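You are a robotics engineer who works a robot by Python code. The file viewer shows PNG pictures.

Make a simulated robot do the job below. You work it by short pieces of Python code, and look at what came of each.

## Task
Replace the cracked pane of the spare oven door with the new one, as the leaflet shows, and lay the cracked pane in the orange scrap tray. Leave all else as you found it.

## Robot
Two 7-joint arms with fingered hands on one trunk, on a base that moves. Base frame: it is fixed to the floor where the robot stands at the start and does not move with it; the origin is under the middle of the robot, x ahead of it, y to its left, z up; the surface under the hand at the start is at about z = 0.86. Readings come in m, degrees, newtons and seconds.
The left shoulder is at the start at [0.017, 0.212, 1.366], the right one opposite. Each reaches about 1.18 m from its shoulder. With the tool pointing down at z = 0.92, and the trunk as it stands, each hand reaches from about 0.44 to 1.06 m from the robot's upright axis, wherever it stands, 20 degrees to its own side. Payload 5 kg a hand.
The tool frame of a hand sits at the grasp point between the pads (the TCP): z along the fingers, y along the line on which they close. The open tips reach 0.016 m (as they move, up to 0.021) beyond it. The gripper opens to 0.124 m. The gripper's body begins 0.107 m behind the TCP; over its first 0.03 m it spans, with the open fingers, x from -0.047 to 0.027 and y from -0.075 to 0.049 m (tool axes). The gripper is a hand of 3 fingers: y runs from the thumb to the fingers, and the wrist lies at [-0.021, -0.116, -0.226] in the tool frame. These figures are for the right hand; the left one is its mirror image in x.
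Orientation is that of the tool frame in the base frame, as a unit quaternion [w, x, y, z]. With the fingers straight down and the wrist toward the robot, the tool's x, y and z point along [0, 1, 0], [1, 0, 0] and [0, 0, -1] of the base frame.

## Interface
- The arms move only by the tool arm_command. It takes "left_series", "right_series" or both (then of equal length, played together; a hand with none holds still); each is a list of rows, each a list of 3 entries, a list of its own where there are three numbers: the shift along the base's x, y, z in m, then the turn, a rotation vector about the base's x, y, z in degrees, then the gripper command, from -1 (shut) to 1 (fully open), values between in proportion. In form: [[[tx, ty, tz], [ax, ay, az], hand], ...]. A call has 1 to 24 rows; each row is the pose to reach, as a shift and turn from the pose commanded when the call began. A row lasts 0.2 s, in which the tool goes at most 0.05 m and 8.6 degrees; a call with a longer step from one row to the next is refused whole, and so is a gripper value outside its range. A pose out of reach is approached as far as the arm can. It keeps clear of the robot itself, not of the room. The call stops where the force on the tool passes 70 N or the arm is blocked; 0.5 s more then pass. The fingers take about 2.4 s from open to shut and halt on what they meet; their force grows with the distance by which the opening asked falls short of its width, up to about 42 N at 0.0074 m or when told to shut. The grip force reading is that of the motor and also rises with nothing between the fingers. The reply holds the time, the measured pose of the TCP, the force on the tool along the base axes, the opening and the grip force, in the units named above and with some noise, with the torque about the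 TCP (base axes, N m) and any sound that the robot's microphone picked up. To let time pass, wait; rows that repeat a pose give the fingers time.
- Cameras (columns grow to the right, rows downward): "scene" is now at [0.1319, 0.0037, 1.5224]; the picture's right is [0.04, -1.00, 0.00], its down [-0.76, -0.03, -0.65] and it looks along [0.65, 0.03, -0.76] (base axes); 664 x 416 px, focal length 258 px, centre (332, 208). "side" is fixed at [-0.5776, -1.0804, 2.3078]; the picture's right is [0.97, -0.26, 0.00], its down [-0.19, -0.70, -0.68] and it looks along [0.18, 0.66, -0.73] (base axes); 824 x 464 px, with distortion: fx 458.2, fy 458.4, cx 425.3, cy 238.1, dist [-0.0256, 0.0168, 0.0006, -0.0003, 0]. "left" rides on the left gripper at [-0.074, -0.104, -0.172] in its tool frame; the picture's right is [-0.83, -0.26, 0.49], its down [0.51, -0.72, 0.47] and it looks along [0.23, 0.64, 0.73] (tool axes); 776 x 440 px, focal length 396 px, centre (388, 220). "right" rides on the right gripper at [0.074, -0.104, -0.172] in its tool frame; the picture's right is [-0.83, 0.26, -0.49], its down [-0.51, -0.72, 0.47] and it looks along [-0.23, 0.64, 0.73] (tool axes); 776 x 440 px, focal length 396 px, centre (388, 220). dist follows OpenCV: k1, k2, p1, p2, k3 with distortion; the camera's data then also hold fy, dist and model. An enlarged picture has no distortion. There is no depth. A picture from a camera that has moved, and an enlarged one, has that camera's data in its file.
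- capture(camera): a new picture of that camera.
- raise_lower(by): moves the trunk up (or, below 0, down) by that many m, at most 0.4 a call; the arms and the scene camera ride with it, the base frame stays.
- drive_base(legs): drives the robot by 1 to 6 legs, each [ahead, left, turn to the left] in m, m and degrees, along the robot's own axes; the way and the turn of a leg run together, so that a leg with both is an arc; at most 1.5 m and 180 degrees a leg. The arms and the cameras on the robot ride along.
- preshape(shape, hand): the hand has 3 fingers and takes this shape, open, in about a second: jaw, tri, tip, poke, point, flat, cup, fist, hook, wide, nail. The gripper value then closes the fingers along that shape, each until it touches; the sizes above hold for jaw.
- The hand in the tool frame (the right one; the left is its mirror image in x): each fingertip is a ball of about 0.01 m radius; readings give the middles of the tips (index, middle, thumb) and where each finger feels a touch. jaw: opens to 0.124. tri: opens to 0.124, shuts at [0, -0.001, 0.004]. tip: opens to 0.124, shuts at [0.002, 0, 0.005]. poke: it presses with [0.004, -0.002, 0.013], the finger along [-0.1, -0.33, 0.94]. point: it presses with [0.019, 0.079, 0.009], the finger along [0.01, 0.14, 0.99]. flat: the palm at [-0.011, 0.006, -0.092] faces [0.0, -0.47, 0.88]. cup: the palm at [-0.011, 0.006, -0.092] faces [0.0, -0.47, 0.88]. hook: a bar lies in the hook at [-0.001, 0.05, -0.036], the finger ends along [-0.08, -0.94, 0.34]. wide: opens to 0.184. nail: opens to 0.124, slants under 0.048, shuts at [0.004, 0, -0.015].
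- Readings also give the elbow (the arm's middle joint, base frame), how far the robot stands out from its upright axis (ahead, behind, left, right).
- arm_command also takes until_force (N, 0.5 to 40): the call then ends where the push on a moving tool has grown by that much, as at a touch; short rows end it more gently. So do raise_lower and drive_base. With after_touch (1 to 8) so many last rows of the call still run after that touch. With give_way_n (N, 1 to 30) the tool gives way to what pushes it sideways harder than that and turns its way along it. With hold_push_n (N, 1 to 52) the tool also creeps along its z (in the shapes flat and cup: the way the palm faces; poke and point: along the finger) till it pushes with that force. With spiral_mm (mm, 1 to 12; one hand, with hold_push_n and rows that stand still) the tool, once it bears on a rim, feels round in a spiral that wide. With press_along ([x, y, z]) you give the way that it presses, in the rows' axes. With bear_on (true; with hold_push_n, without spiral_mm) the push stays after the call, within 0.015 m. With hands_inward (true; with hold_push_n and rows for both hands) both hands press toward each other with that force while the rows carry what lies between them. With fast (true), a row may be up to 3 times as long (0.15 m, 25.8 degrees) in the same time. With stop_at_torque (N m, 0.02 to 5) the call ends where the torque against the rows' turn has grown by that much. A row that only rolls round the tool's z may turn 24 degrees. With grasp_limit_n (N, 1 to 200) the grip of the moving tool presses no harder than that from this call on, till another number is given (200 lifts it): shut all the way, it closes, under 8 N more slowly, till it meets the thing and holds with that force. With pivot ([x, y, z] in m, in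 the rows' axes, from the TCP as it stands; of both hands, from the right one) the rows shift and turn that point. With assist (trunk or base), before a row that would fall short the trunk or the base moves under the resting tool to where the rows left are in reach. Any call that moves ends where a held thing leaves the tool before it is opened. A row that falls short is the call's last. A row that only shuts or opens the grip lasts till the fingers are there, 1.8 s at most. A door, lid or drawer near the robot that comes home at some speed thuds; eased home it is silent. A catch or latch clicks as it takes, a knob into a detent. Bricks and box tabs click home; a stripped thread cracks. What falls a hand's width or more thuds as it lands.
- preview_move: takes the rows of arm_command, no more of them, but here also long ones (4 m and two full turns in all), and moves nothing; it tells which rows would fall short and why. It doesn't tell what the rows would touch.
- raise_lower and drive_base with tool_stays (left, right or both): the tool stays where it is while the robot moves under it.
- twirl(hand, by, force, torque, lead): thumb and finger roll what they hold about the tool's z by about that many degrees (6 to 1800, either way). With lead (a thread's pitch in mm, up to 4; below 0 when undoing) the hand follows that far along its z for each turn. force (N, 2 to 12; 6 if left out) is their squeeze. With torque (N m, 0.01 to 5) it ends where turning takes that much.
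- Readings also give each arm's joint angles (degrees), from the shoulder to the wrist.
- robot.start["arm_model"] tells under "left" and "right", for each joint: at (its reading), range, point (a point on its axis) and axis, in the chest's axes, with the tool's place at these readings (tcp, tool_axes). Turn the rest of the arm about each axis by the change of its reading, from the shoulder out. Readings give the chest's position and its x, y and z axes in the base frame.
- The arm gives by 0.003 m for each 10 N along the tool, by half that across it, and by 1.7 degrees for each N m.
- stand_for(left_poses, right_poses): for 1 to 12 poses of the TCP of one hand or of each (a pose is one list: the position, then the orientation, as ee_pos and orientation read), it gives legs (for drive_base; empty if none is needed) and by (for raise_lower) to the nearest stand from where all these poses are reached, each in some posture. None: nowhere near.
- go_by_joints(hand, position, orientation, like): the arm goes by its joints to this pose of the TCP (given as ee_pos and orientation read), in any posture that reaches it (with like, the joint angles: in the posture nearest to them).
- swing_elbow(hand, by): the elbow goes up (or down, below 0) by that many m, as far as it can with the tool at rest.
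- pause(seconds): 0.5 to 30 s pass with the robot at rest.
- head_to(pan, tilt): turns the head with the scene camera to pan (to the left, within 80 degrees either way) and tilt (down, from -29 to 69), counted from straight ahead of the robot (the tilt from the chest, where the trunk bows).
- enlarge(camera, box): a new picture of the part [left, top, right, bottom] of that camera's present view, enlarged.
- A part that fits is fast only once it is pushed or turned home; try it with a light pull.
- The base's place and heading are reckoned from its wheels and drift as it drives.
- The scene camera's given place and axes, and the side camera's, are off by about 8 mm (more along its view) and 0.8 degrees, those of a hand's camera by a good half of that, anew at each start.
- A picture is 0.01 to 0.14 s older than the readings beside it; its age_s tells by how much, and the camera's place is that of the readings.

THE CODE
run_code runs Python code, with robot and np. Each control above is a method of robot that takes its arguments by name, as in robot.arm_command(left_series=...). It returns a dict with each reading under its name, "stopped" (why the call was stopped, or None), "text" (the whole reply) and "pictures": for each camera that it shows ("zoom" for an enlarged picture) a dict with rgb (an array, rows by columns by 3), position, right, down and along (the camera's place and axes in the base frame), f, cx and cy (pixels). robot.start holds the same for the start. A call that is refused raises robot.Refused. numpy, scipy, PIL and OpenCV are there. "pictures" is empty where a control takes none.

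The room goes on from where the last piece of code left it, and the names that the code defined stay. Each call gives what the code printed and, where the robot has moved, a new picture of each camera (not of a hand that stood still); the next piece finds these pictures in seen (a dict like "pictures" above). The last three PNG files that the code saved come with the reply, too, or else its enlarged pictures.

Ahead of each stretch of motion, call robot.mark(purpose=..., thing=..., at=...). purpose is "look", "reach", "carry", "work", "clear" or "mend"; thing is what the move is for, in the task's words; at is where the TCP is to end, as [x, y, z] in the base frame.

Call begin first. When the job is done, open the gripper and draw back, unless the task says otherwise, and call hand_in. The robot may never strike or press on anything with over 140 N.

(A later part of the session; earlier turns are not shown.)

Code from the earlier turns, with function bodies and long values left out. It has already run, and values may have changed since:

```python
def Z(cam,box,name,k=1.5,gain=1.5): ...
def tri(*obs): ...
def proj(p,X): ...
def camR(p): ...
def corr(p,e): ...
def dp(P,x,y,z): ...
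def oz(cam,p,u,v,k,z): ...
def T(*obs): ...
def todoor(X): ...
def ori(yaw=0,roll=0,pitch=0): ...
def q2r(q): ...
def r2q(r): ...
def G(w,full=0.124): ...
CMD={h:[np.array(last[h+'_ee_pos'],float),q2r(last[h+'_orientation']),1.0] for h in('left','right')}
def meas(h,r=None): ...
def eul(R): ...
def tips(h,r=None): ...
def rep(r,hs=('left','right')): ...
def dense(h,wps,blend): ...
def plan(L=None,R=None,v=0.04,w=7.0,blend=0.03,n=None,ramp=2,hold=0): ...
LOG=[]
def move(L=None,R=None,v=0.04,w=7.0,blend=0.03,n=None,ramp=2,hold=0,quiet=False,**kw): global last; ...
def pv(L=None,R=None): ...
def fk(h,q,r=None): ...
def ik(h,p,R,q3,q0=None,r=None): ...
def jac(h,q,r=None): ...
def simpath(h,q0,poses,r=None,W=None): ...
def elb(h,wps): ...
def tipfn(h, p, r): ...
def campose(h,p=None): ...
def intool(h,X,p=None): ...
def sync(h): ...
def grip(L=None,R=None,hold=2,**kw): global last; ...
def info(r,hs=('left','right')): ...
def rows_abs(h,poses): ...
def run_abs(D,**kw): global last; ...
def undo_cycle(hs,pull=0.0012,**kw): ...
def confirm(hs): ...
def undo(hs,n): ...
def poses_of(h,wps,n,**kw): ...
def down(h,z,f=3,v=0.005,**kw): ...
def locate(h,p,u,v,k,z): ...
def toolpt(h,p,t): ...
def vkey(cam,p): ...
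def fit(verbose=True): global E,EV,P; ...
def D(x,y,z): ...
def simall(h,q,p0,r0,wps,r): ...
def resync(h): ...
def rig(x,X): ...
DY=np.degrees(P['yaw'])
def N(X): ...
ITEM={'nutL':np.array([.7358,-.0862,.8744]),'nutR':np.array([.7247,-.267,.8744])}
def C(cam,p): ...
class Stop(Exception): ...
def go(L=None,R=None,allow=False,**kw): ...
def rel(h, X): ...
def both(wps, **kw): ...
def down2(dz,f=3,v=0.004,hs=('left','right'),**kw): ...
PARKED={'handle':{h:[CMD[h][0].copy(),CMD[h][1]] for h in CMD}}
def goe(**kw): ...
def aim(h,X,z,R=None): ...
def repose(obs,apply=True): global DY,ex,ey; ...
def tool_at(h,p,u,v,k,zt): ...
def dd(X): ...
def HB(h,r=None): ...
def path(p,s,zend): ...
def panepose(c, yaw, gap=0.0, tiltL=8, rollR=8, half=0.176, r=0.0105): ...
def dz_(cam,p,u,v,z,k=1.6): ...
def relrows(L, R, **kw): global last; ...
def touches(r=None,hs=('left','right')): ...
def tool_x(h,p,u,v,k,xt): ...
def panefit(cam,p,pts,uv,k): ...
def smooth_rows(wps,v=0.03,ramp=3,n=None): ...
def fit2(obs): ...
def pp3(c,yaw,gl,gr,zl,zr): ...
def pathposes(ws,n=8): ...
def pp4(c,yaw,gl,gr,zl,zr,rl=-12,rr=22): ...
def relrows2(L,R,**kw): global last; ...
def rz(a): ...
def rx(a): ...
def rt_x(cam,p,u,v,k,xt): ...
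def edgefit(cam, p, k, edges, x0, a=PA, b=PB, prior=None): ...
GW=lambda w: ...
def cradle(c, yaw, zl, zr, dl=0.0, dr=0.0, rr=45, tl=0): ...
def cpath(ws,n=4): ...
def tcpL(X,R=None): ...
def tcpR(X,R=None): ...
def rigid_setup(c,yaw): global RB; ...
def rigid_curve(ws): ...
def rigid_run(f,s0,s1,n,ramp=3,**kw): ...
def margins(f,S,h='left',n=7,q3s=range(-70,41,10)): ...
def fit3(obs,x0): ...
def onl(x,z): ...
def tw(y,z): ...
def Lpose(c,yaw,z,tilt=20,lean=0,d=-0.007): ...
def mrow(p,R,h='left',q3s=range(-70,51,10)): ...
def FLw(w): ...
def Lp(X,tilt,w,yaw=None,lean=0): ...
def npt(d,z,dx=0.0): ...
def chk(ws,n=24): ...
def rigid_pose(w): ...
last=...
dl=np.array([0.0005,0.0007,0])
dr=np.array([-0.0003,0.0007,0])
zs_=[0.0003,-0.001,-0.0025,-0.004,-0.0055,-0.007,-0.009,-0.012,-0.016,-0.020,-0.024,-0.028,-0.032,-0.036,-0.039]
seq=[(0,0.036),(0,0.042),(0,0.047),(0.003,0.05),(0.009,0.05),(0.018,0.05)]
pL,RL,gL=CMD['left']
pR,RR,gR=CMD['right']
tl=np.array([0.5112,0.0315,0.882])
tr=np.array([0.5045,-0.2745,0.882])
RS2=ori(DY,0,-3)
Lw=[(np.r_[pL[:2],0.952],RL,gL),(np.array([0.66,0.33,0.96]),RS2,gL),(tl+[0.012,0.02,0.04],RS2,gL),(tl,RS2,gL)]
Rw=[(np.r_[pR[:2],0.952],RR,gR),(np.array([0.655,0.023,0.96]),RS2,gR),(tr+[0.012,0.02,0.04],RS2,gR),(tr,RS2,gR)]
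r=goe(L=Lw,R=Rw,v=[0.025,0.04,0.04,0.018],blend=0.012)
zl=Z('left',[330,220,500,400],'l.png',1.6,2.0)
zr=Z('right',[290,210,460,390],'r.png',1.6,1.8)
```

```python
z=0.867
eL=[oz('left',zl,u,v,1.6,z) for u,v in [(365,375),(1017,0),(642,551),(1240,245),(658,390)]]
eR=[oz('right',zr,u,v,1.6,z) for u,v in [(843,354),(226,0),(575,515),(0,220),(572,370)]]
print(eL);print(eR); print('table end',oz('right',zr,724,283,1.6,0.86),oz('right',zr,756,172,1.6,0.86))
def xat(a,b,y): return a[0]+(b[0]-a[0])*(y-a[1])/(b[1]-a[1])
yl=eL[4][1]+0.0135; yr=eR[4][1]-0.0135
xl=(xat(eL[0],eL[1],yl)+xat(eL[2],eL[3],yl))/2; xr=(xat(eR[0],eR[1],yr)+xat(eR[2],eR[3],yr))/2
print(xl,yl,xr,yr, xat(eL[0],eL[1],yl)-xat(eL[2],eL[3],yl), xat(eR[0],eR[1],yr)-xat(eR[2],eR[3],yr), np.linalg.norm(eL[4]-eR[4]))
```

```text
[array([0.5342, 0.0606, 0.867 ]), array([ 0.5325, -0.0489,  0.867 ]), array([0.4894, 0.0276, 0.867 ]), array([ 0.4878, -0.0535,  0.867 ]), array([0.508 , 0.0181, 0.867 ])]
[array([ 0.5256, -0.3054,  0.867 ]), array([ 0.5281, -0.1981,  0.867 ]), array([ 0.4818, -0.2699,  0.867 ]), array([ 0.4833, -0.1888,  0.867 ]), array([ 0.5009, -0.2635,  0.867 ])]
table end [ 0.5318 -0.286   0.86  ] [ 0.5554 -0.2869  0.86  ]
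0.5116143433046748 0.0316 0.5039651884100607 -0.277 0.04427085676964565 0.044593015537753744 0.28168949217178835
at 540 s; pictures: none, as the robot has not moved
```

```python
tl=rel('left',[xl+0.0003,0.0316,0.864]); tr=rel('right',[xr+0.0003,-0.2765,0.864])
robot.mark(purpose='reach',thing='front strip',at=[tl[0],tl[1],0.856])
r=goe(L=[(tl,RS2,G(0.046))],R=[(tr,RS2,G(0.046))],v=0.007,ramp=1)
r=down2(0.010,f=2.5,v=0.002); touches()
r=grip(L=G(0.028),R=G(0.028),hold_push_n=2,grasp_limit_n=10); info(r); touches()
for h in ('left','right'): print(h,CMD[h][0],meas(h)[0],campose(h)[0])
```

```text
left [0.513  0.0315 0.8634] [-1.63 -0.07 -3.16] F [-0.5, -0.1, 0.2] T [-0.02, 0.0, -0.02] w 0.0459 gf 0.1 idx [-0.0031  0.0326 -0.0144] th [-0.0019 -0.0342 -0.016 ] elb [-0.    0.19  0.92]
  right [ 0.5043 -0.277   0.8635] [-0.99  0.22 -2.91] F [-0.7, -0.3, 0.1] T [0.01, 0.0, 0.01] w 0.0462 gf 0.1 idx [ 0.0034  0.0338 -0.0155] th [ 0.0028 -0.034  -0.0169] elb [ 0.29 -0.72  1.16]
down: stopped in row 5 (right hand): the force on the tool changed by as much as 
  left [0.5117 0.0324 0.8546] [-1.68  0.03 -3.11] F [-0.2, 0.8, 0.5] T [0.01, -0.01, 0.01] w 0.046 gf 0.1 idx [-0.0031  0.0326 -0.0144] th [-0.0034 -0.0347 -0.0155] elb [-0.01  0.19  0.92]
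  right [ 0.504  -0.2759  0.8549] [-1.    0.3  -2.78] F [0.2, 0.4, 2.2] T [-0.01, 0.05, 0.0] w 0.0456 gf 0.1 idx [ 0.0034  0.0338 -0.0155] th [ 0.0027 -0.0344 -0.0158] elb [ 0.29 -0.72  1.16]
   > left_touch: [-, -, [-0.0035, -0.0352, -0.0058]]
   > right_touch: [-, -, [0.0021, -0.0337, -0.0061]]
   left touch [0.4763 0.0308 0.861 ] offset [-0.  -0.1 -9.7] elev -89.3
   right touch [ 0.4708 -0.2739  0.8611] offset [ 1.1 -0.6 -9.7] elev -82.5
  left [0.5106 0.0332 0.8554] [-1.53  0.   -3.2 ] F [0.31, 0.29, 2.73] T [0.03, 0.0, 0.01] w 0.0389 gf 5.3 idx [-0.0038  0.0283 -0.0154] th [-0.003  -0.0311 -0.0171] elb [-0.01  0.19  0.91]
  right [ 0.5036 -0.2763  0.8557] [-1.03  0.24 -2.91] F [0.1, -1.17, 1.81] T [0.06, -0.01, -0.03] w 0.0393 gf 5.2 idx [ 0.0034  0.03   -0.0149] th [ 0.0035 -0.0302 -0.0169] elb [ 0.29 -0.72  1.16]
   > left_touch: [[-0.0041, 0.0229, -0.0102], -, [-0.0011, -0.0219, -0.0099]]
   > right_touch: [[0.0041, 0.0227, -0.0111], -, [0.0008, -0.0234, -0.0108]]
   left touch [0.5336 0.0286 0.8686] offset [-5.1 -0.2 -5.5] elev -46.9
   left touch [0.489  0.0328 0.8659] offset [ 9.6  1.6 -6.7] elev -34.5
   right touch [ 0.5269 -0.2733  0.8684] offset [-7.1  0.8 -4.2] elev -30.2
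   right touch [ 0.4808 -0.2758  0.8658] offset [ 7.  -2.8 -5.8] elev -37.3
left [0.5114 0.0316 0.8558] [0.5114 0.0333 0.8572] [0.5106 0.0332 0.8554]
right [ 0.5049 -0.2763  0.8557] [ 0.5047 -0.277   0.8562] [ 0.5036 -0.2763  0.8557]
at 545 s; pictures: scene, right, left, side
```

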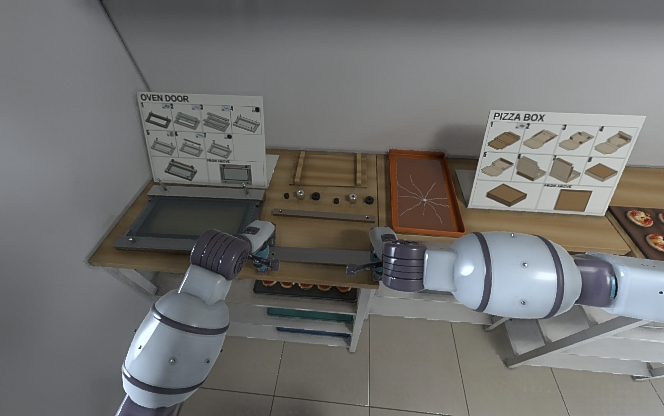

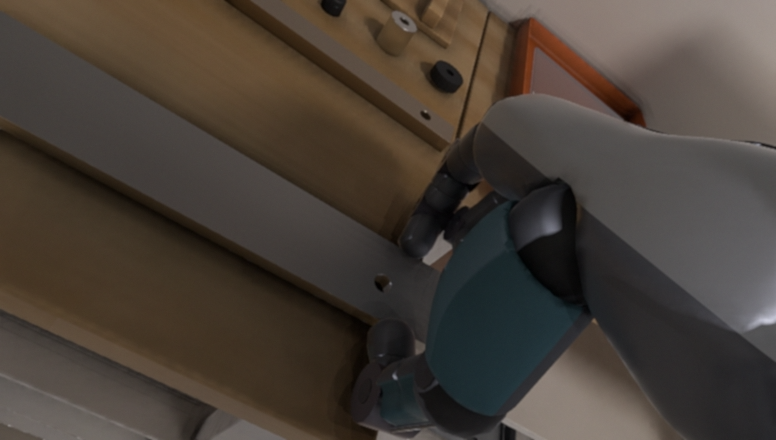

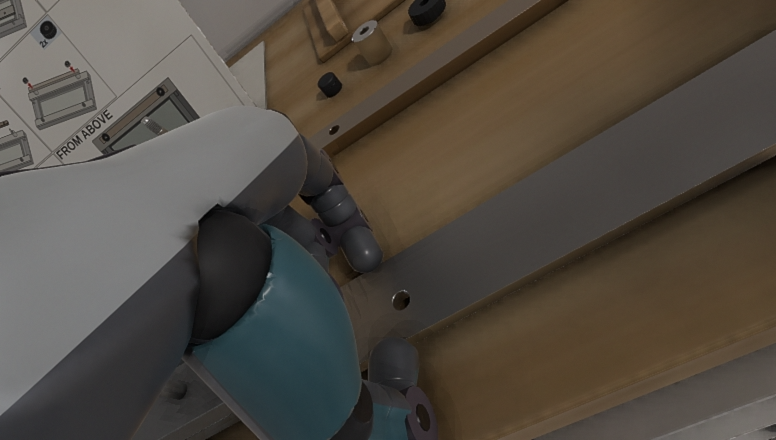

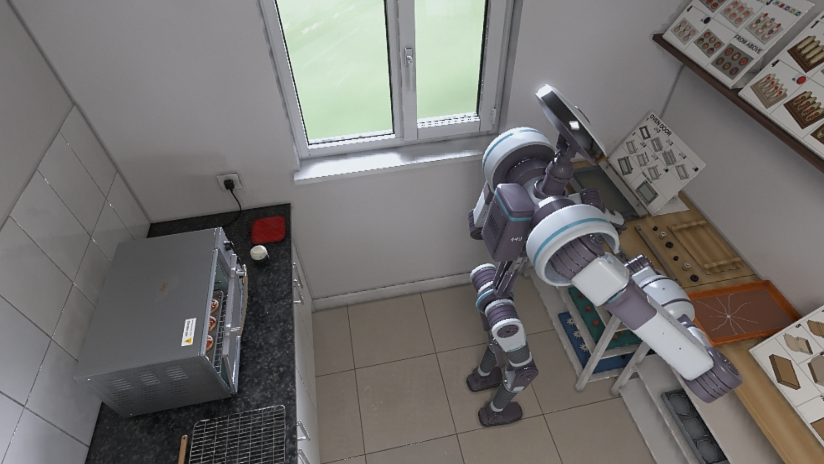

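```python
for h in ('left','right'): CMD[h][0][2]=campose(h)[0][2]
pL,RL,gL=CMD['left']; pR,RR,gR=CMD['right']
sh=D(-0.099+0.022,-0.0005,0.91)-(pL+pR)/2; sh[2]=0.910-pL[2]; print(sh)
Lw=[(pL+[0,0,0.02],RL,gL),(pL+[0.003,0.012,0.05],RL,gL),(pL+sh*[0.6,0.5,1]+[0,0,0.008],RL,gL),(pL+sh,RL,gL)]
Rw=[(pR+[0,0,0.02],RR,gR),(pR+[0.003,0.012,0.05],RR,gR),(pR+sh*[0.6,0.5,1]+[0,0,0.008],RR,gR),(pR+sh,RR,gR)]
elb('left',Lw); elb('right',Rw)
```

```text
[0.0359 0.4083 0.0546]
   left [  3.  20.  -8. 128.   8. -79.  18.] elbow [-0.003  0.19   0.917] wrist [0.384 0.056 1.085]
   left [  3.  20.  -8. 129.   9. -80.  18.] elbow [0.002 0.191 0.917] wrist [0.384 0.056 1.095]
   left [  4.  21.  -7. 130.  10. -82.  18.] elbow [0.009 0.196 0.919] wrist [0.386 0.062 1.11 ]
   left [  5.  21.  -6. 131.  11. -84.  18.] elbow [0.017 0.201 0.921] wrist [0.387 0.068 1.125]
   left [  3.  28.   4. 128.  23. -80.  13.] elbow [0.005 0.256 0.946] wrist [0.397 0.164 1.131]
   left [  2.  34.  13. 122.  33. -76.   7.] elbow [-0.004  0.301  0.974] wrist [0.406 0.26  1.137]
   left [  1.  38.  20. 113.  43. -71.  -1.] elbow [-0.009  0.337  1.001] wrist [0.413 0.362 1.133]
   left [  2.  43.  24. 101.  52. -67. -11.] elbow [0.    0.367 1.027] wrist [0.42  0.464 1.129]
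   right [ 64.  48. -92. 128.  13. -80.  90.] elbow [ 0.294 -0.723  1.164] wrist [ 0.377 -0.295  1.085]
   right [ 64.  48. -92. 128.  13. -81.  90.] elbow [ 0.296 -0.724  1.168] wrist [ 0.377 -0.295  1.095]
   right [ 65.  47. -91. 129.  15. -83.  90.] elbow [ 0.302 -0.721  1.171] wrist [ 0.379 -0.289  1.11 ]
   right [ 66.  47. -91. 130.  17. -84.  89.] elbow [ 0.309 -0.717  1.175] wrist [ 0.38  -0.283  1.125]
   right [ 67.  34. -90. 125.  18. -92.  91.] elbow [ 0.366 -0.629  1.145] wrist [ 0.389 -0.187  1.131]
   right [ 68.  21. -89. 117.  19. -96.  92.] elbow [ 0.403 -0.534  1.128] wrist [ 0.399 -0.091  1.137]
   right [ 68.   9. -89. 106.  19. -98.  93.] elbow [ 0.42  -0.431  1.118] wrist [0.406 0.011 1.133]
   right [ 68.  -3. -89.  93.  19. -97.  92.] elbow [ 0.419 -0.33   1.12 ] wrist [0.413 0.113 1.129]
at 545 s; pictures: none, as the robot has not moved
```

```python
robot.mark(purpose='carry',thing='front strip',at=Lw[-1][0].tolist())
r=go(L=Lw,R=Rw,v=[0.009,0.02,0.03,0.03],ramp=2,blend=0.015); touches(); print(last['stands out'])
zl=Z('left',[340,240,510,400],'l.png',1.6,2.2); zr=Z('right',[280,230,450,390],'r.png',1.6,2.0)
```

```text
left [0.5477 0.44   0.9095] [-1.55 -0.12 -3.09] F [-0.1, -0.4, -0.8] T [0.03, -0.03, -0.03] w 0.0371 gf 10.3 idx [-0.0041  0.0274 -0.0136] th [-0.0028 -0.0305 -0.0163] elb [-0.    0.37  1.03]
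  right [0.5401 0.1333 0.9084] [-0.91  0.23 -2.85] F [-0.3, 0.5, 0.5] T [-0.02, 0.01, 0.03] w 0.0369 gf 10.0 idx [ 0.0043  0.028  -0.0139] th [ 0.0029 -0.0301 -0.017 ] elb [ 0.42 -0.33  1.12]
   > left_touch: [[0.0021, 0.0223, -0.0059], -, [0.0019, -0.0224, -0.005]]
   > right_touch: [[-0.0027, 0.0232, -0.0061], -, [-0.0018, -0.0229, -0.005]]
   left touch [0.5689 0.4412 0.9166] offset [-4.5  6.3 -8. ] elev -45.7
   left touch [0.5243 0.4422 0.9133] offset [  8.8   4.5 -10.9] elev -47.8
   right touch [0.5635 0.1298 0.9166] offset [-4.5 -6.9 -8. ] elev -44.1
   right touch [0.5176 0.1315 0.9133] offset [  7.7  -4.8 -11.6] elev -52.1
[0.621, 0.26, 0.713, 0.281]
at 549 s; pictures: scene, right, left, side, l.png, r.png
```

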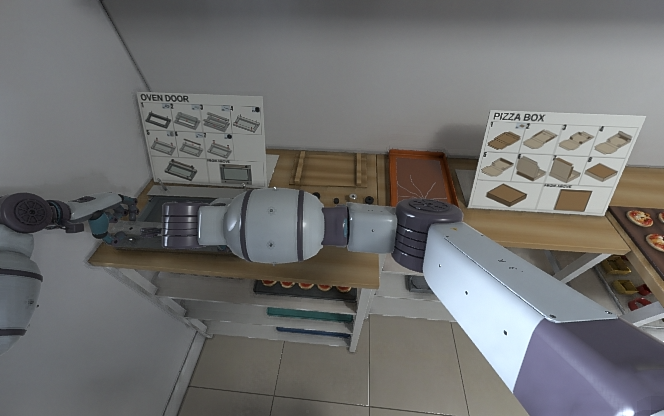

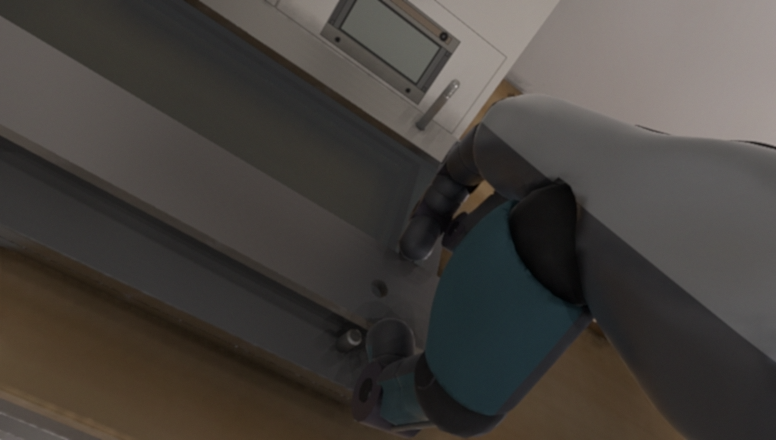

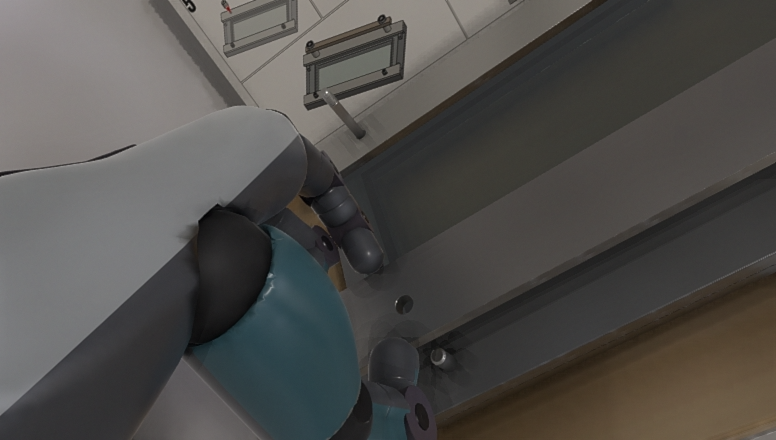

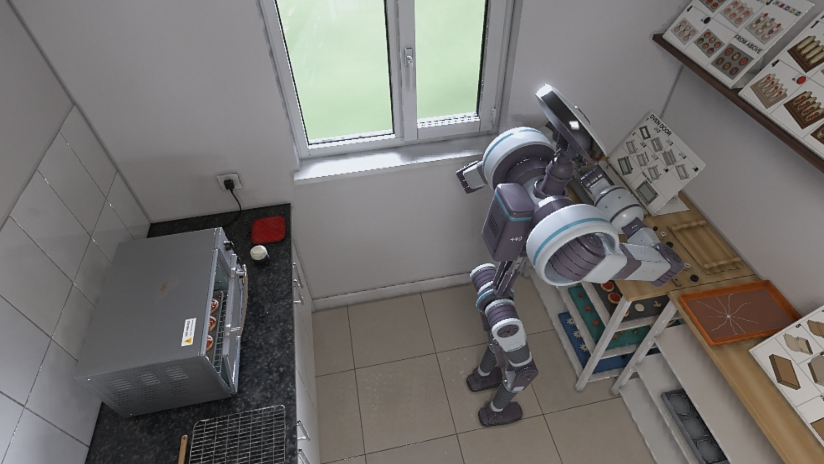

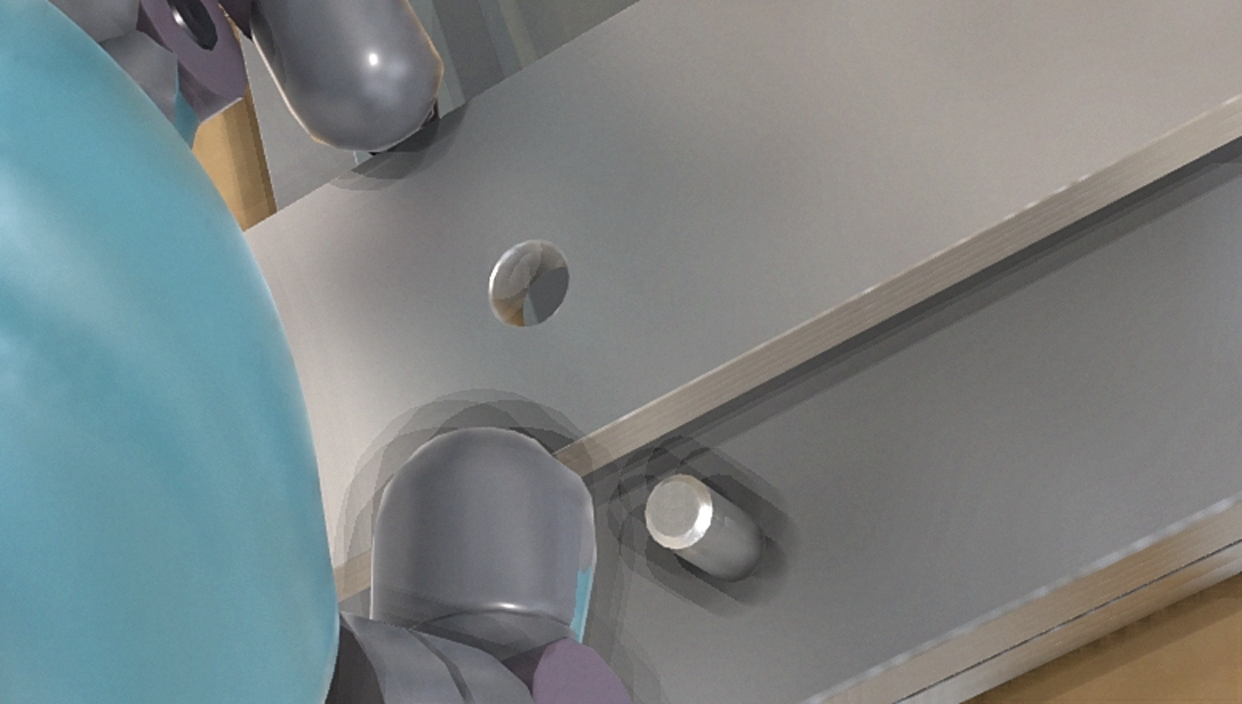

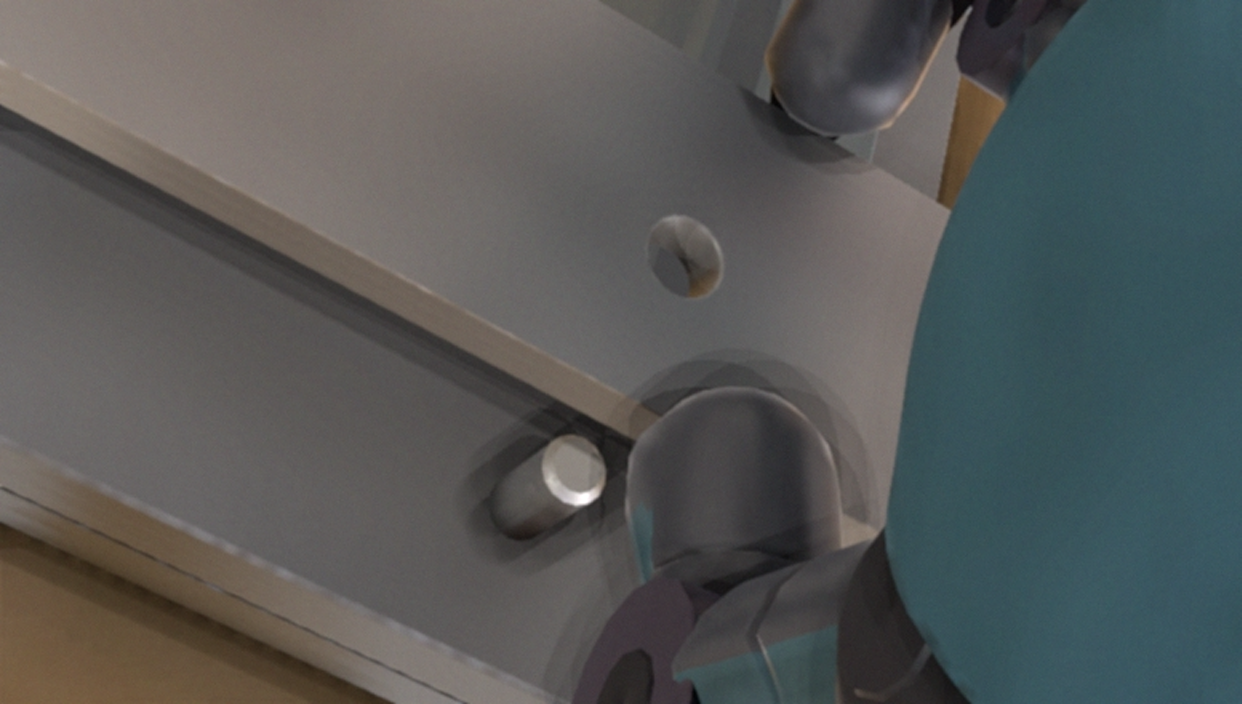

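```python
for zp in (0.899,0.900,0.901):
    sL=oz('left',zl,677,509,1.6,zp); sR=oz('right',zr,575,467,1.6,zp); print('pins',sL,sR,dd(sL),dd(sR),np.linalg.norm(sL-sR))
sL=oz('left',zl,677,509,1.6,0.8995); sR=oz('right',zr,575,467,1.6,0.8995)
print('bases',oz('left',zl,730,546,1.6,0.885),oz('right',zr,522,505,1.6,0.885))
for zt in (-0.005,-0.007,-0.009):
    a=tool_at('left',zl,529,283,1.6,zt); b=tool_at('right',zr,685,256,1.6,zt)
    pl,Rl=campose('left',zl); pr,Rr=campose('right',zr); A=pl+Rl.apply(a); B=pr+Rr.apply(b)
    print(zt,a,b,A.round(4),B.round(4),'d',np.linalg.norm(A-B).round(4),'to pin',(sL-A).round(4),(sR-B).round(4))
```

```text
pins [0.5217 0.4255 0.899 ] [0.5159 0.1455 0.899 ] [-0.1021  0.1386] [-0.1023 -0.1415] 0.2800600649860669
pins [0.5212 0.4251 0.9   ] [0.5154 0.1459 0.9   ] [-0.1026  0.1382] [-0.1028 -0.1411] 0.2792602370549735
pins [0.5208 0.4248 0.901 ] [0.5149 0.1463 0.901 ] [-0.103   0.1379] [-0.1033 -0.1407] 0.2785624885012337
bases [0.5212 0.4255 0.885 ] [0.5156 0.1455 0.885 ]
-0.005 [-0.0125 -0.0013 -0.005 ] [ 0.012  -0.0019 -0.005 ] [0.5458 0.4275 0.9145] [0.5382 0.1453 0.9133] d 0.2823 to pin [-0.0243 -0.0022 -0.015 ] [-0.0226  0.0004 -0.0138]
-0.007 [-0.0132 -0.0024 -0.007 ] [ 0.0128 -0.0031 -0.007 ] [0.5445 0.4269 0.9164] [0.5369 0.1461 0.9153] d 0.2809 to pin [-0.023  -0.0016 -0.0169] [-0.0213 -0.0004 -0.0158]
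-0.009 [-0.0139 -0.0035 -0.009 ] [ 0.0135 -0.0044 -0.009 ] [0.5433 0.4262 0.9183] [0.5355 0.1468 0.9172] d 0.2795 to pin [-0.0218 -0.0009 -0.0188] [-0.0199 -0.0011 -0.0177]
at 549 s; pictures: none, as the robot has not moved
```

```python
pL,RL,gL=CMD['left']; pR,RR,gR=CMD['right']; RS4=rz(0.37)*RL
dl=np.array([-0.0223,-0.0011,0]); dr=np.array([-0.0205,-0.0008,0])
robot.mark(purpose='carry',thing='front strip',at=(pL+dl-[0,0,0.010]).tolist())
r=go(L=[(pL+dl*0.9-[0,0,0.004],RS4),(pL+dl-[0,0,0.0105],RS4)],R=[(pR+dr*0.9-[0,0,0.004],RS4),(pR+dr-[0,0,0.0095],RS4)],v=[0.009,0.005],blend=0.004,hold=1); print(last['stands out'])
zl=Z('left',[360,270,450,340],'l.png',1.3,2.2); zr=Z('right',[335,255,425,325],'r.png',1.3,2.0)
```

```text
left [0.5255 0.4389 0.8988] [-1.4  -0.02 -3.2 ] F [0.1, 1.5, -0.7] T [0.03, -0.04, -0.08] w 0.0369 gf 10.2 idx [-0.0041  0.0274 -0.0136] th [-0.0028 -0.0305 -0.0163] elb [-0.02  0.36  1.02]
  right [0.5192 0.1309 0.899 ] [-0.97  0.14 -2.82] F [0.1, 0.1, -0.6] T [-0.05, 0.0, 0.03] w 0.0369 gf 10.0 idx [ 0.0043  0.028  -0.0139] th [ 0.0029 -0.0301 -0.017 ] elb [ 0.41 -0.33  1.11]
   > left_touch: [[0.0018, 0.0219, -0.0063], -, [0.002, -0.0231, -0.0057]]
   > right_touch: [[-0.0025, 0.0224, -0.0057], -, [-0.0017, -0.0238, -0.0062]]
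[0.6, 0.26, 0.711, 0.281]
at 551 s; pictures: scene, right, left, side, l.png, r.png
```

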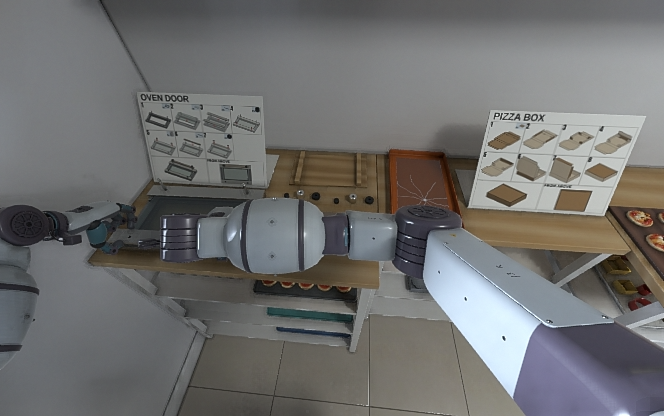

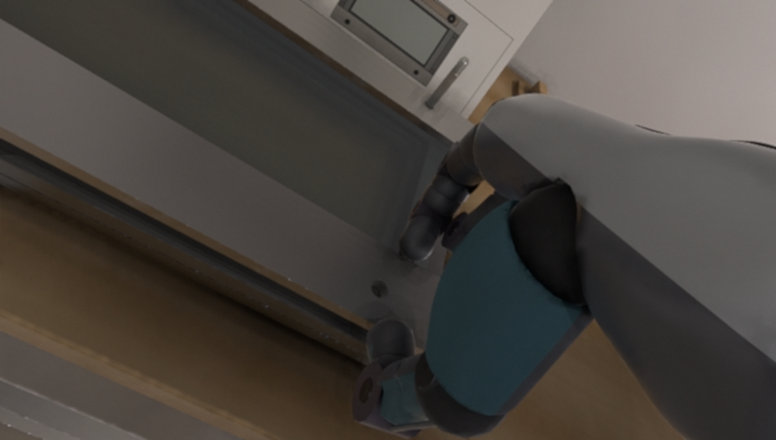

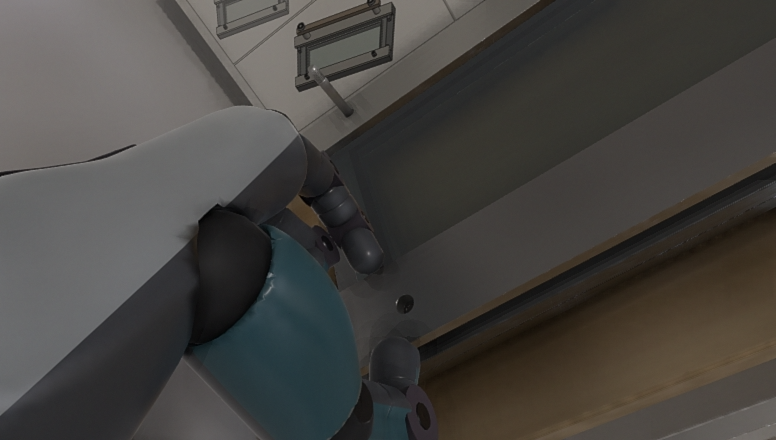

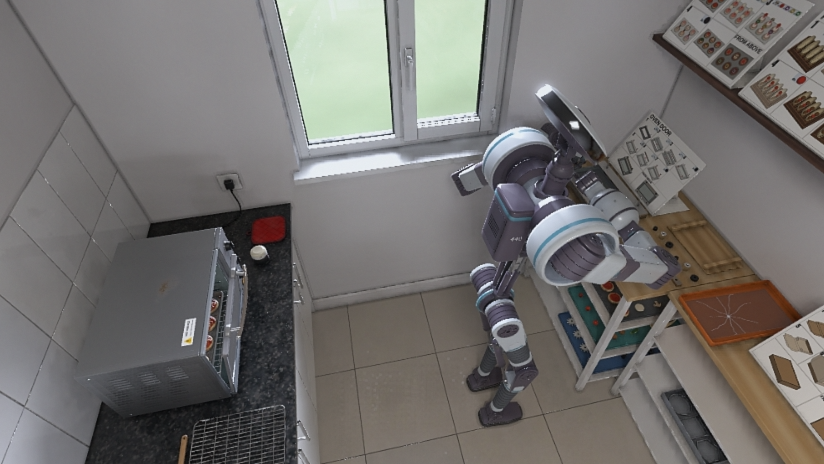

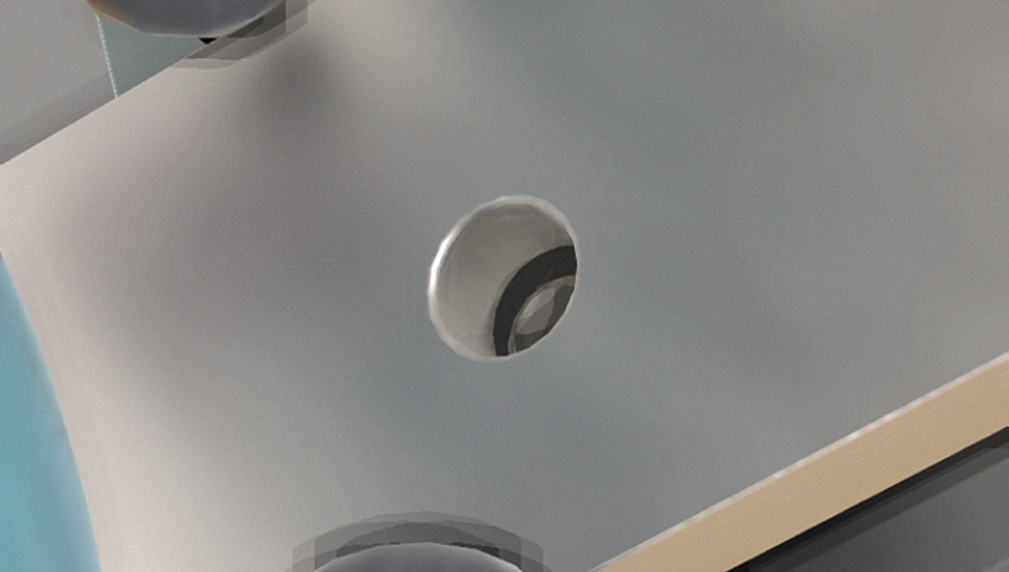

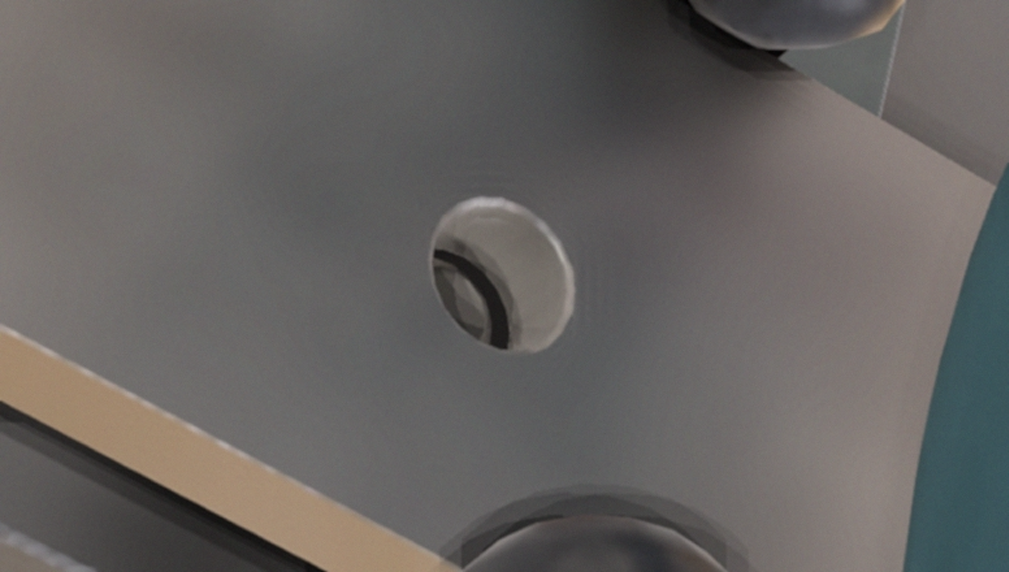

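```python
pL,RL,gL=CMD['left']; pR,RR,gR=CMD['right']
dl=np.array([-0.0002,0.0001,0]); dr=np.array([0.0005,0.0001,0])
robot.mark(purpose='carry',thing='front strip',at=[pL[0],pL[1],0.882])
zs_=[-0.0005,-0.0015,-0.003,-0.0045,-0.006,-0.008,-0.010,-0.012,-0.014,-0.016,-0.018]
r=run_abs({'left':[(pL+dl+[0,0,z],RL,gL) for z in zs_],'right':[(pR+dr+[0,0,z],RR,gR) for z in zs_]},until_force=4)
if r['stopped']:
    for h,p,Rr in (('left',pL+dl,RL),('right',pR+dr,RR)): CMD[h][0]=np.r_[p[:2],campose(h)[0][2]]; CMD[h][1]=Rr
info(r); touches()
zl=Z('left',[340,240,510,400],'l.png',1.3,2.2); zr=Z('right',[280,230,450,390],'r.png',1.3,2.0)
```

```text
STOPPED stopped in row 11 (right hand): the force on the tool changed by as much as was asked; the commanded pose now lies on the row's line, as far along as the tool got
  left [0.5251 0.439  0.8828] [-0.91 -0.01 -3.16] F [0.0, 0.7, 0.8] T [0.04, 0.04, -0.09] w 0.0373 gf 9.5 idx [-0.0042  0.0296 -0.0141] th [-0.0028 -0.0305 -0.0163] elb [-0.02  0.35  1.02]
  right [0.5188 0.1315 0.8832] [-0.95  0.35 -2.67] F [-0.7, -0.5, 0.5] T [0.02, 0.06, -0.01] w 0.0372 gf 10.4 idx [ 0.0039  0.029  -0.0136] th [ 0.0029 -0.0301 -0.017 ] elb [ 0.41 -0.33  1.1 ]
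   > left_touch: [[0.0026, 0.0227, -0.0059], -, [0.0019, -0.0219, -0.0056]]
   > right_touch: [[-0.0017, 0.0231, -0.0058], -, [-0.0017, -0.0218, -0.0056]]
   > stopped in row 11 (right hand): the force on the tool changed by as much as was asked; the commanded pose now lies on the row's line, as far along as the tool got
   left touch [0.5467 0.4416 0.8921] offset [-6.3  6.9 -8.6] elev -42.5
   left touch [0.5022 0.4416 0.8894] offset [  9.2   4.5 -10.2] elev -44.9
   right touch [0.5429 0.1293 0.8921] offset [-5.6 -5.5 -8.1] elev -45.9
   right touch [0.498  0.13   0.8897] offset [  8.8  -4.7 -11. ] elev -47.9
at 554 s; pictures: scene, right, left, side, l.png, r.png
```

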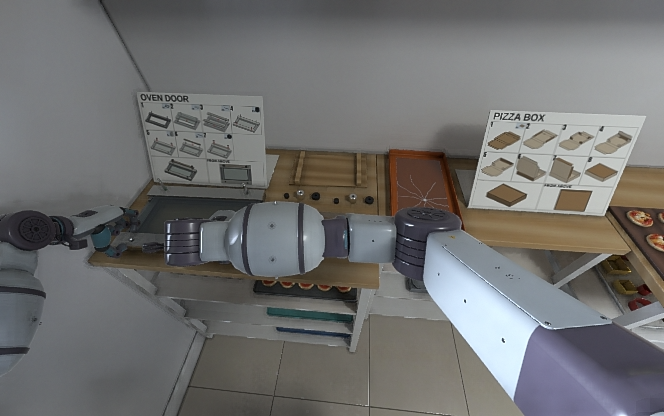

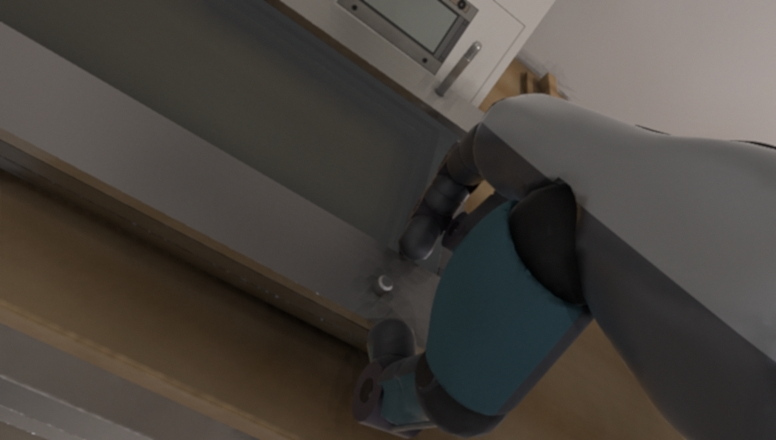

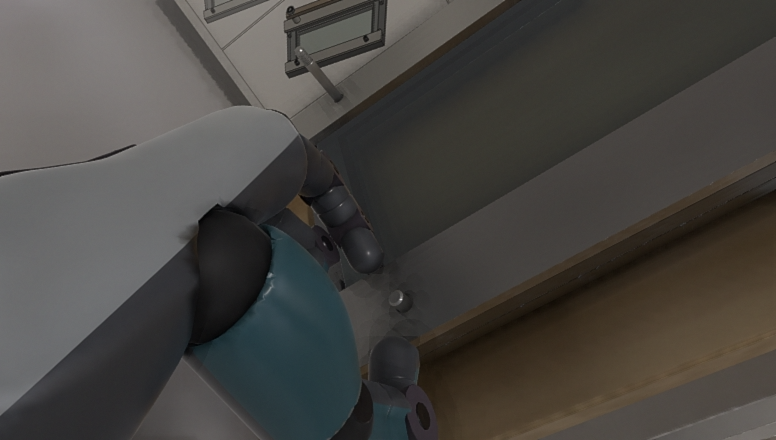

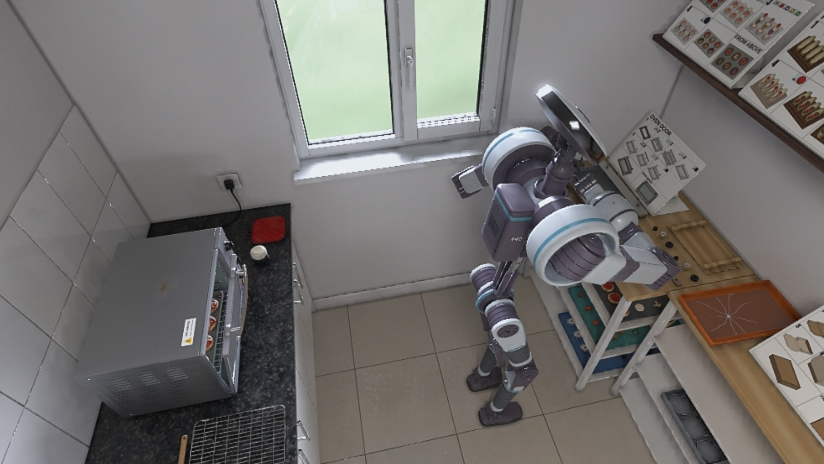

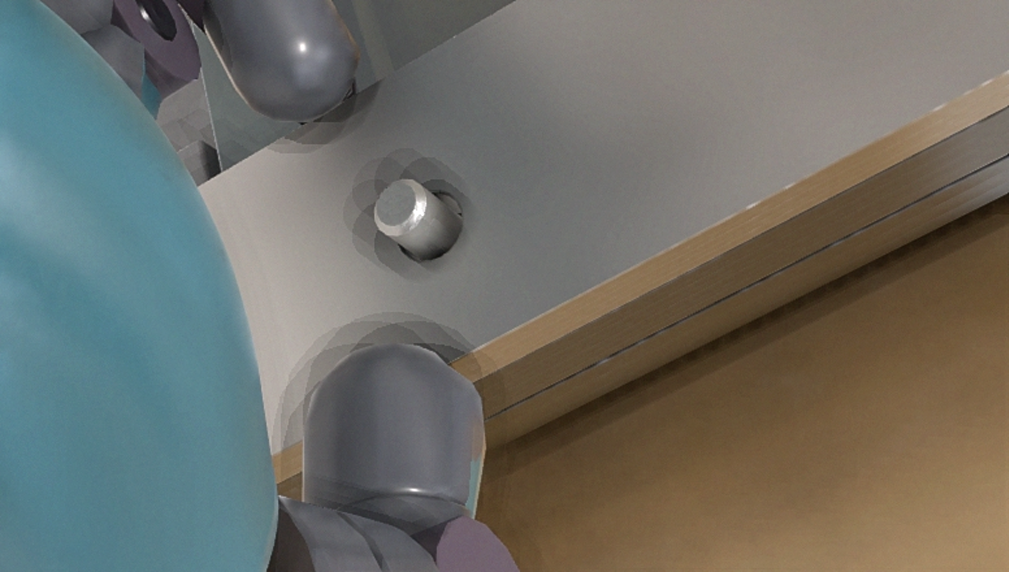

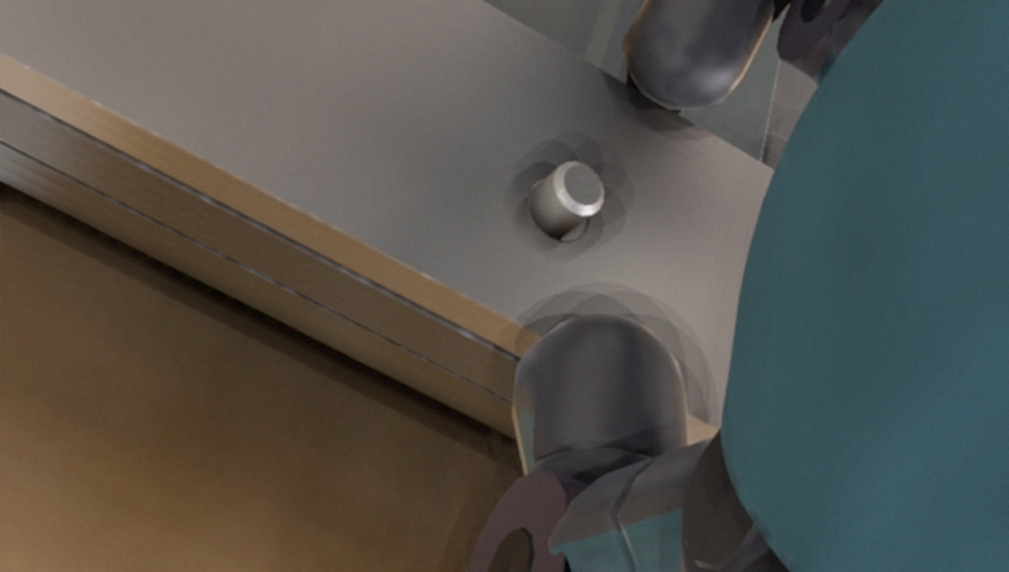

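```python
pL,RL,gL=CMD['left']; pR,RR,gR=CMD['right']
for i,r in enumerate(LOG[:74]):
    if r.get('right_shape')=='nail':
        print(i,r['clock'],'R',np.round(r['right_ee_pos'],4),eul(q2r(r['right_orientation'])),r['right_force'],r.get('right_touch'),r['right_grip_width'],r['right_gripper_force'],r['right_fingertips'][0],r['right_fingertips'][2])
print({k:{h:(np.round(v[h][0],4),eul(v[h][1])) for h in v} if isinstance(v,dict) else v for k,v in PARKED.items()})
print(ITEM)
robot.mark(purpose='clear',thing='front strip',at=(pL+[0,0,0.03]).tolist())
seq=[(0,0.036),(0,0.042),(0,0.047),(0.003,0.05),(0.010,0.05),(0.022,0.05)]
r=run_abs({h:[(p+[0,0,z],Rr,G(w)) for z,w in seq] for h,p,Rr in (('left',pL,RL),('right',pR,RR))}); info(r); touches()
zl=Z('left',[340,240,510,400],'l.png',1.3,2.2); zr=Z('right',[280,230,450,390],'r.png',1.3,2.0)
zs=Z('scene',[270,175,390,230],'s.png',2,1.4)
```

```text
63 229.6 R [0.5195 0.1452 0.9219] [50.01  0.03  0.25] [-0.2, 0.1, 0.0] None 0.0311 0.1 [0.0043, 0.025, -0.0147] [0.0025, -0.0262, -0.0169]
64 231.2 R [0.5208 0.1459 0.8931] [50.01 -0.01  0.36] [0.7, -0.5, -0.4] None 0.0312 0.1 [0.0043, 0.025, -0.0147] [0.0025, -0.0262, -0.0169]
65 232.9 R [0.5203 0.1448 0.8867] [50.01  0.14  0.29] [0.2, -0.2, 2.2] [[0.0086, 0.0199, -0.0036], None, None] 0.0304 0.0 [0.0038, 0.0256, -0.0139] [0.0025, -0.0262, -0.0169]
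66 235.6 R [0.5209 0.1448 0.8862] [49.87  0.06 -2.17] [-0.2, 0.4, 3.2] [[0.0047, 0.008, -0.012], None, [0.0028, -0.0104, -0.0159]] 0.0117 16.1 [0.0061, 0.0142, -0.0152] [0.0027, -0.0176, -0.0176]
67 236.6 R [0.5206 0.145  0.8864] [50.33 -0.17 -4.93] [-0.2, -0.3, 5.3] [[0.0049, 0.0078, -0.013], None, [0.0028, -0.0115, -0.0106]] 0.0112 21.9 [0.0047, 0.0153, -0.014] [0.0016, -0.0169, -0.0174]
68 237.7 R [0.521  0.144  0.9084] [50.33 -0.28 -4.97] [0.2, -0.4, 0.2] [[0.0048, 0.0081, -0.0117], None, [0.0025, -0.0107, -0.0132]] 0.0096 20.8 [0.0049, 0.0141, -0.0137] [0.0016, -0.0169, -0.0174]
69 241.5 R [ 0.7219 -0.1579  0.8614] [30.34 -0.22 -5.15] [0.4, -1.0, 0.1] [[0.0046, 0.0085, -0.0136], None, [0.0042, -0.0097, -0.0159]] 0.0105 10.7 [0.0049, 0.0141, -0.0137] [0.0027, -0.0186, -0.017]
70 242.7 R [ 0.7223 -0.1586  0.8561] [30.19 -0.11 -5.09] [-0.8, -0.6, 0.4] [[0.0048, 0.0089, -0.0137], None, [0.0037, -0.0116, -0.0151]] 0.0109 11.0 [0.0049, 0.0141, -0.0137] [0.0027, -0.0186, -0.017]
71 244.3 R [ 0.7225 -0.1585  0.8565] [30.19 -0.27 -5.05] [0.8, 1.1, 1.8] [None, None, [0.0029, -0.0298, -0.0068]] 0.0344 0.1 [0.0035, 0.0244, -0.0145] [0.0029, -0.0287, -0.0172]
72 246.2 R [ 0.6627 -0.1583  0.9664] [20.3  -0.02 -3.78] [-0.4, 1.4, 0.5] None 0.0298 0.0 [0.0035, 0.0244, -0.0145] [0.0027, -0.0248, -0.0164]
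73 251.5 R [0.5209 0.133  0.9255] [-1.13  0.18 -1.78] [0.2, 0.0, -0.2] None 0.0532 0.1 [0.0017, 0.0363, -0.0101] [0.0022, -0.0384, -0.0105]
{'handle': {'left': (array([0.6633, 0.0376, 0.8767]), array([-2.52, 10.  ,  0.  ])), 'right': (array([ 0.6497, -0.2734,  0.876 ]), array([-2.52,  0.  ,  0.  ]))}, 'sp': {'left': (array([ 0.7352, -0.0338,  0.8793]), array([-15.,   0.,   0.])), 'right': (array([ 0.7269, -0.2138,  0.8796]), array([15.,  0.,  0.]))}, 'cap': {'left': (array([0.737 , 0.018 , 0.8768]), array([-15.,   0.,  -3.])), 'right': (array([ 0.723 , -0.158 ,  0.8555]), array([30. ,  0. , -5.5]))}, 'bs': {'left': (array([0.5095, 0.0341, 0.8669]), array([-1.15,  0.  , -3.  ])), 'right': (array([ 0.503 , -0.2731,  0.8662]), array([-1.15,  0.  , -3.  ]))}}
{'nutL': array([ 0.7358, -0.0862,  0.8744]), 'nutR': array([ 0.7247, -0.267 ,  0.8744]), 'hL': array([0.6632, 0.0229, 0.871 ]), 'hR': array([ 0.6484, -0.2573,  0.871 ]), 'spL': array([ 0.7363, -0.0333,  0.885 ]), 'spR': array([ 0.7242, -0.2112,  0.885 ]), 'capL': array([0.7354, 0.0148, 0.873 ]), 'capR': array([ 0.716 , -0.1569,  0.873 ]), 'fL': array([0.5065, 0.019 , 0.866 ]), 'fR': array([ 0.4992, -0.2632,  0.866 ]), 'bL': array([0.5168, 0.0207, 0.872 ]), 'bR': array([ 0.5079, -0.2624,  0.872 ])}
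  left [0.5257 0.4385 0.9046] [-0.92 -0.05 -3.17] F [-0.2, -0.1, -1.0] T [-0.03, -0.02, 0.02] w 0.0495 gf 0.0 idx [-0.0035  0.0345 -0.0133] th [-0.0033 -0.0346 -0.0148] elb [-0.02  0.36  1.03]
  right [0.5215 0.1314 0.9042] [-0.91  0.34 -2.88] F [0.4, -0.5, 0.5] T [-0.01, 0.01, -0.01] w 0.0496 gf 0.0 idx [ 0.0034  0.0353 -0.0132] th [ 0.0021 -0.0367 -0.0147] elb [ 0.41 -0.33  1.11]
at 556 s; pictures: scene, right, left, side, l.png, r.png, s.png
```

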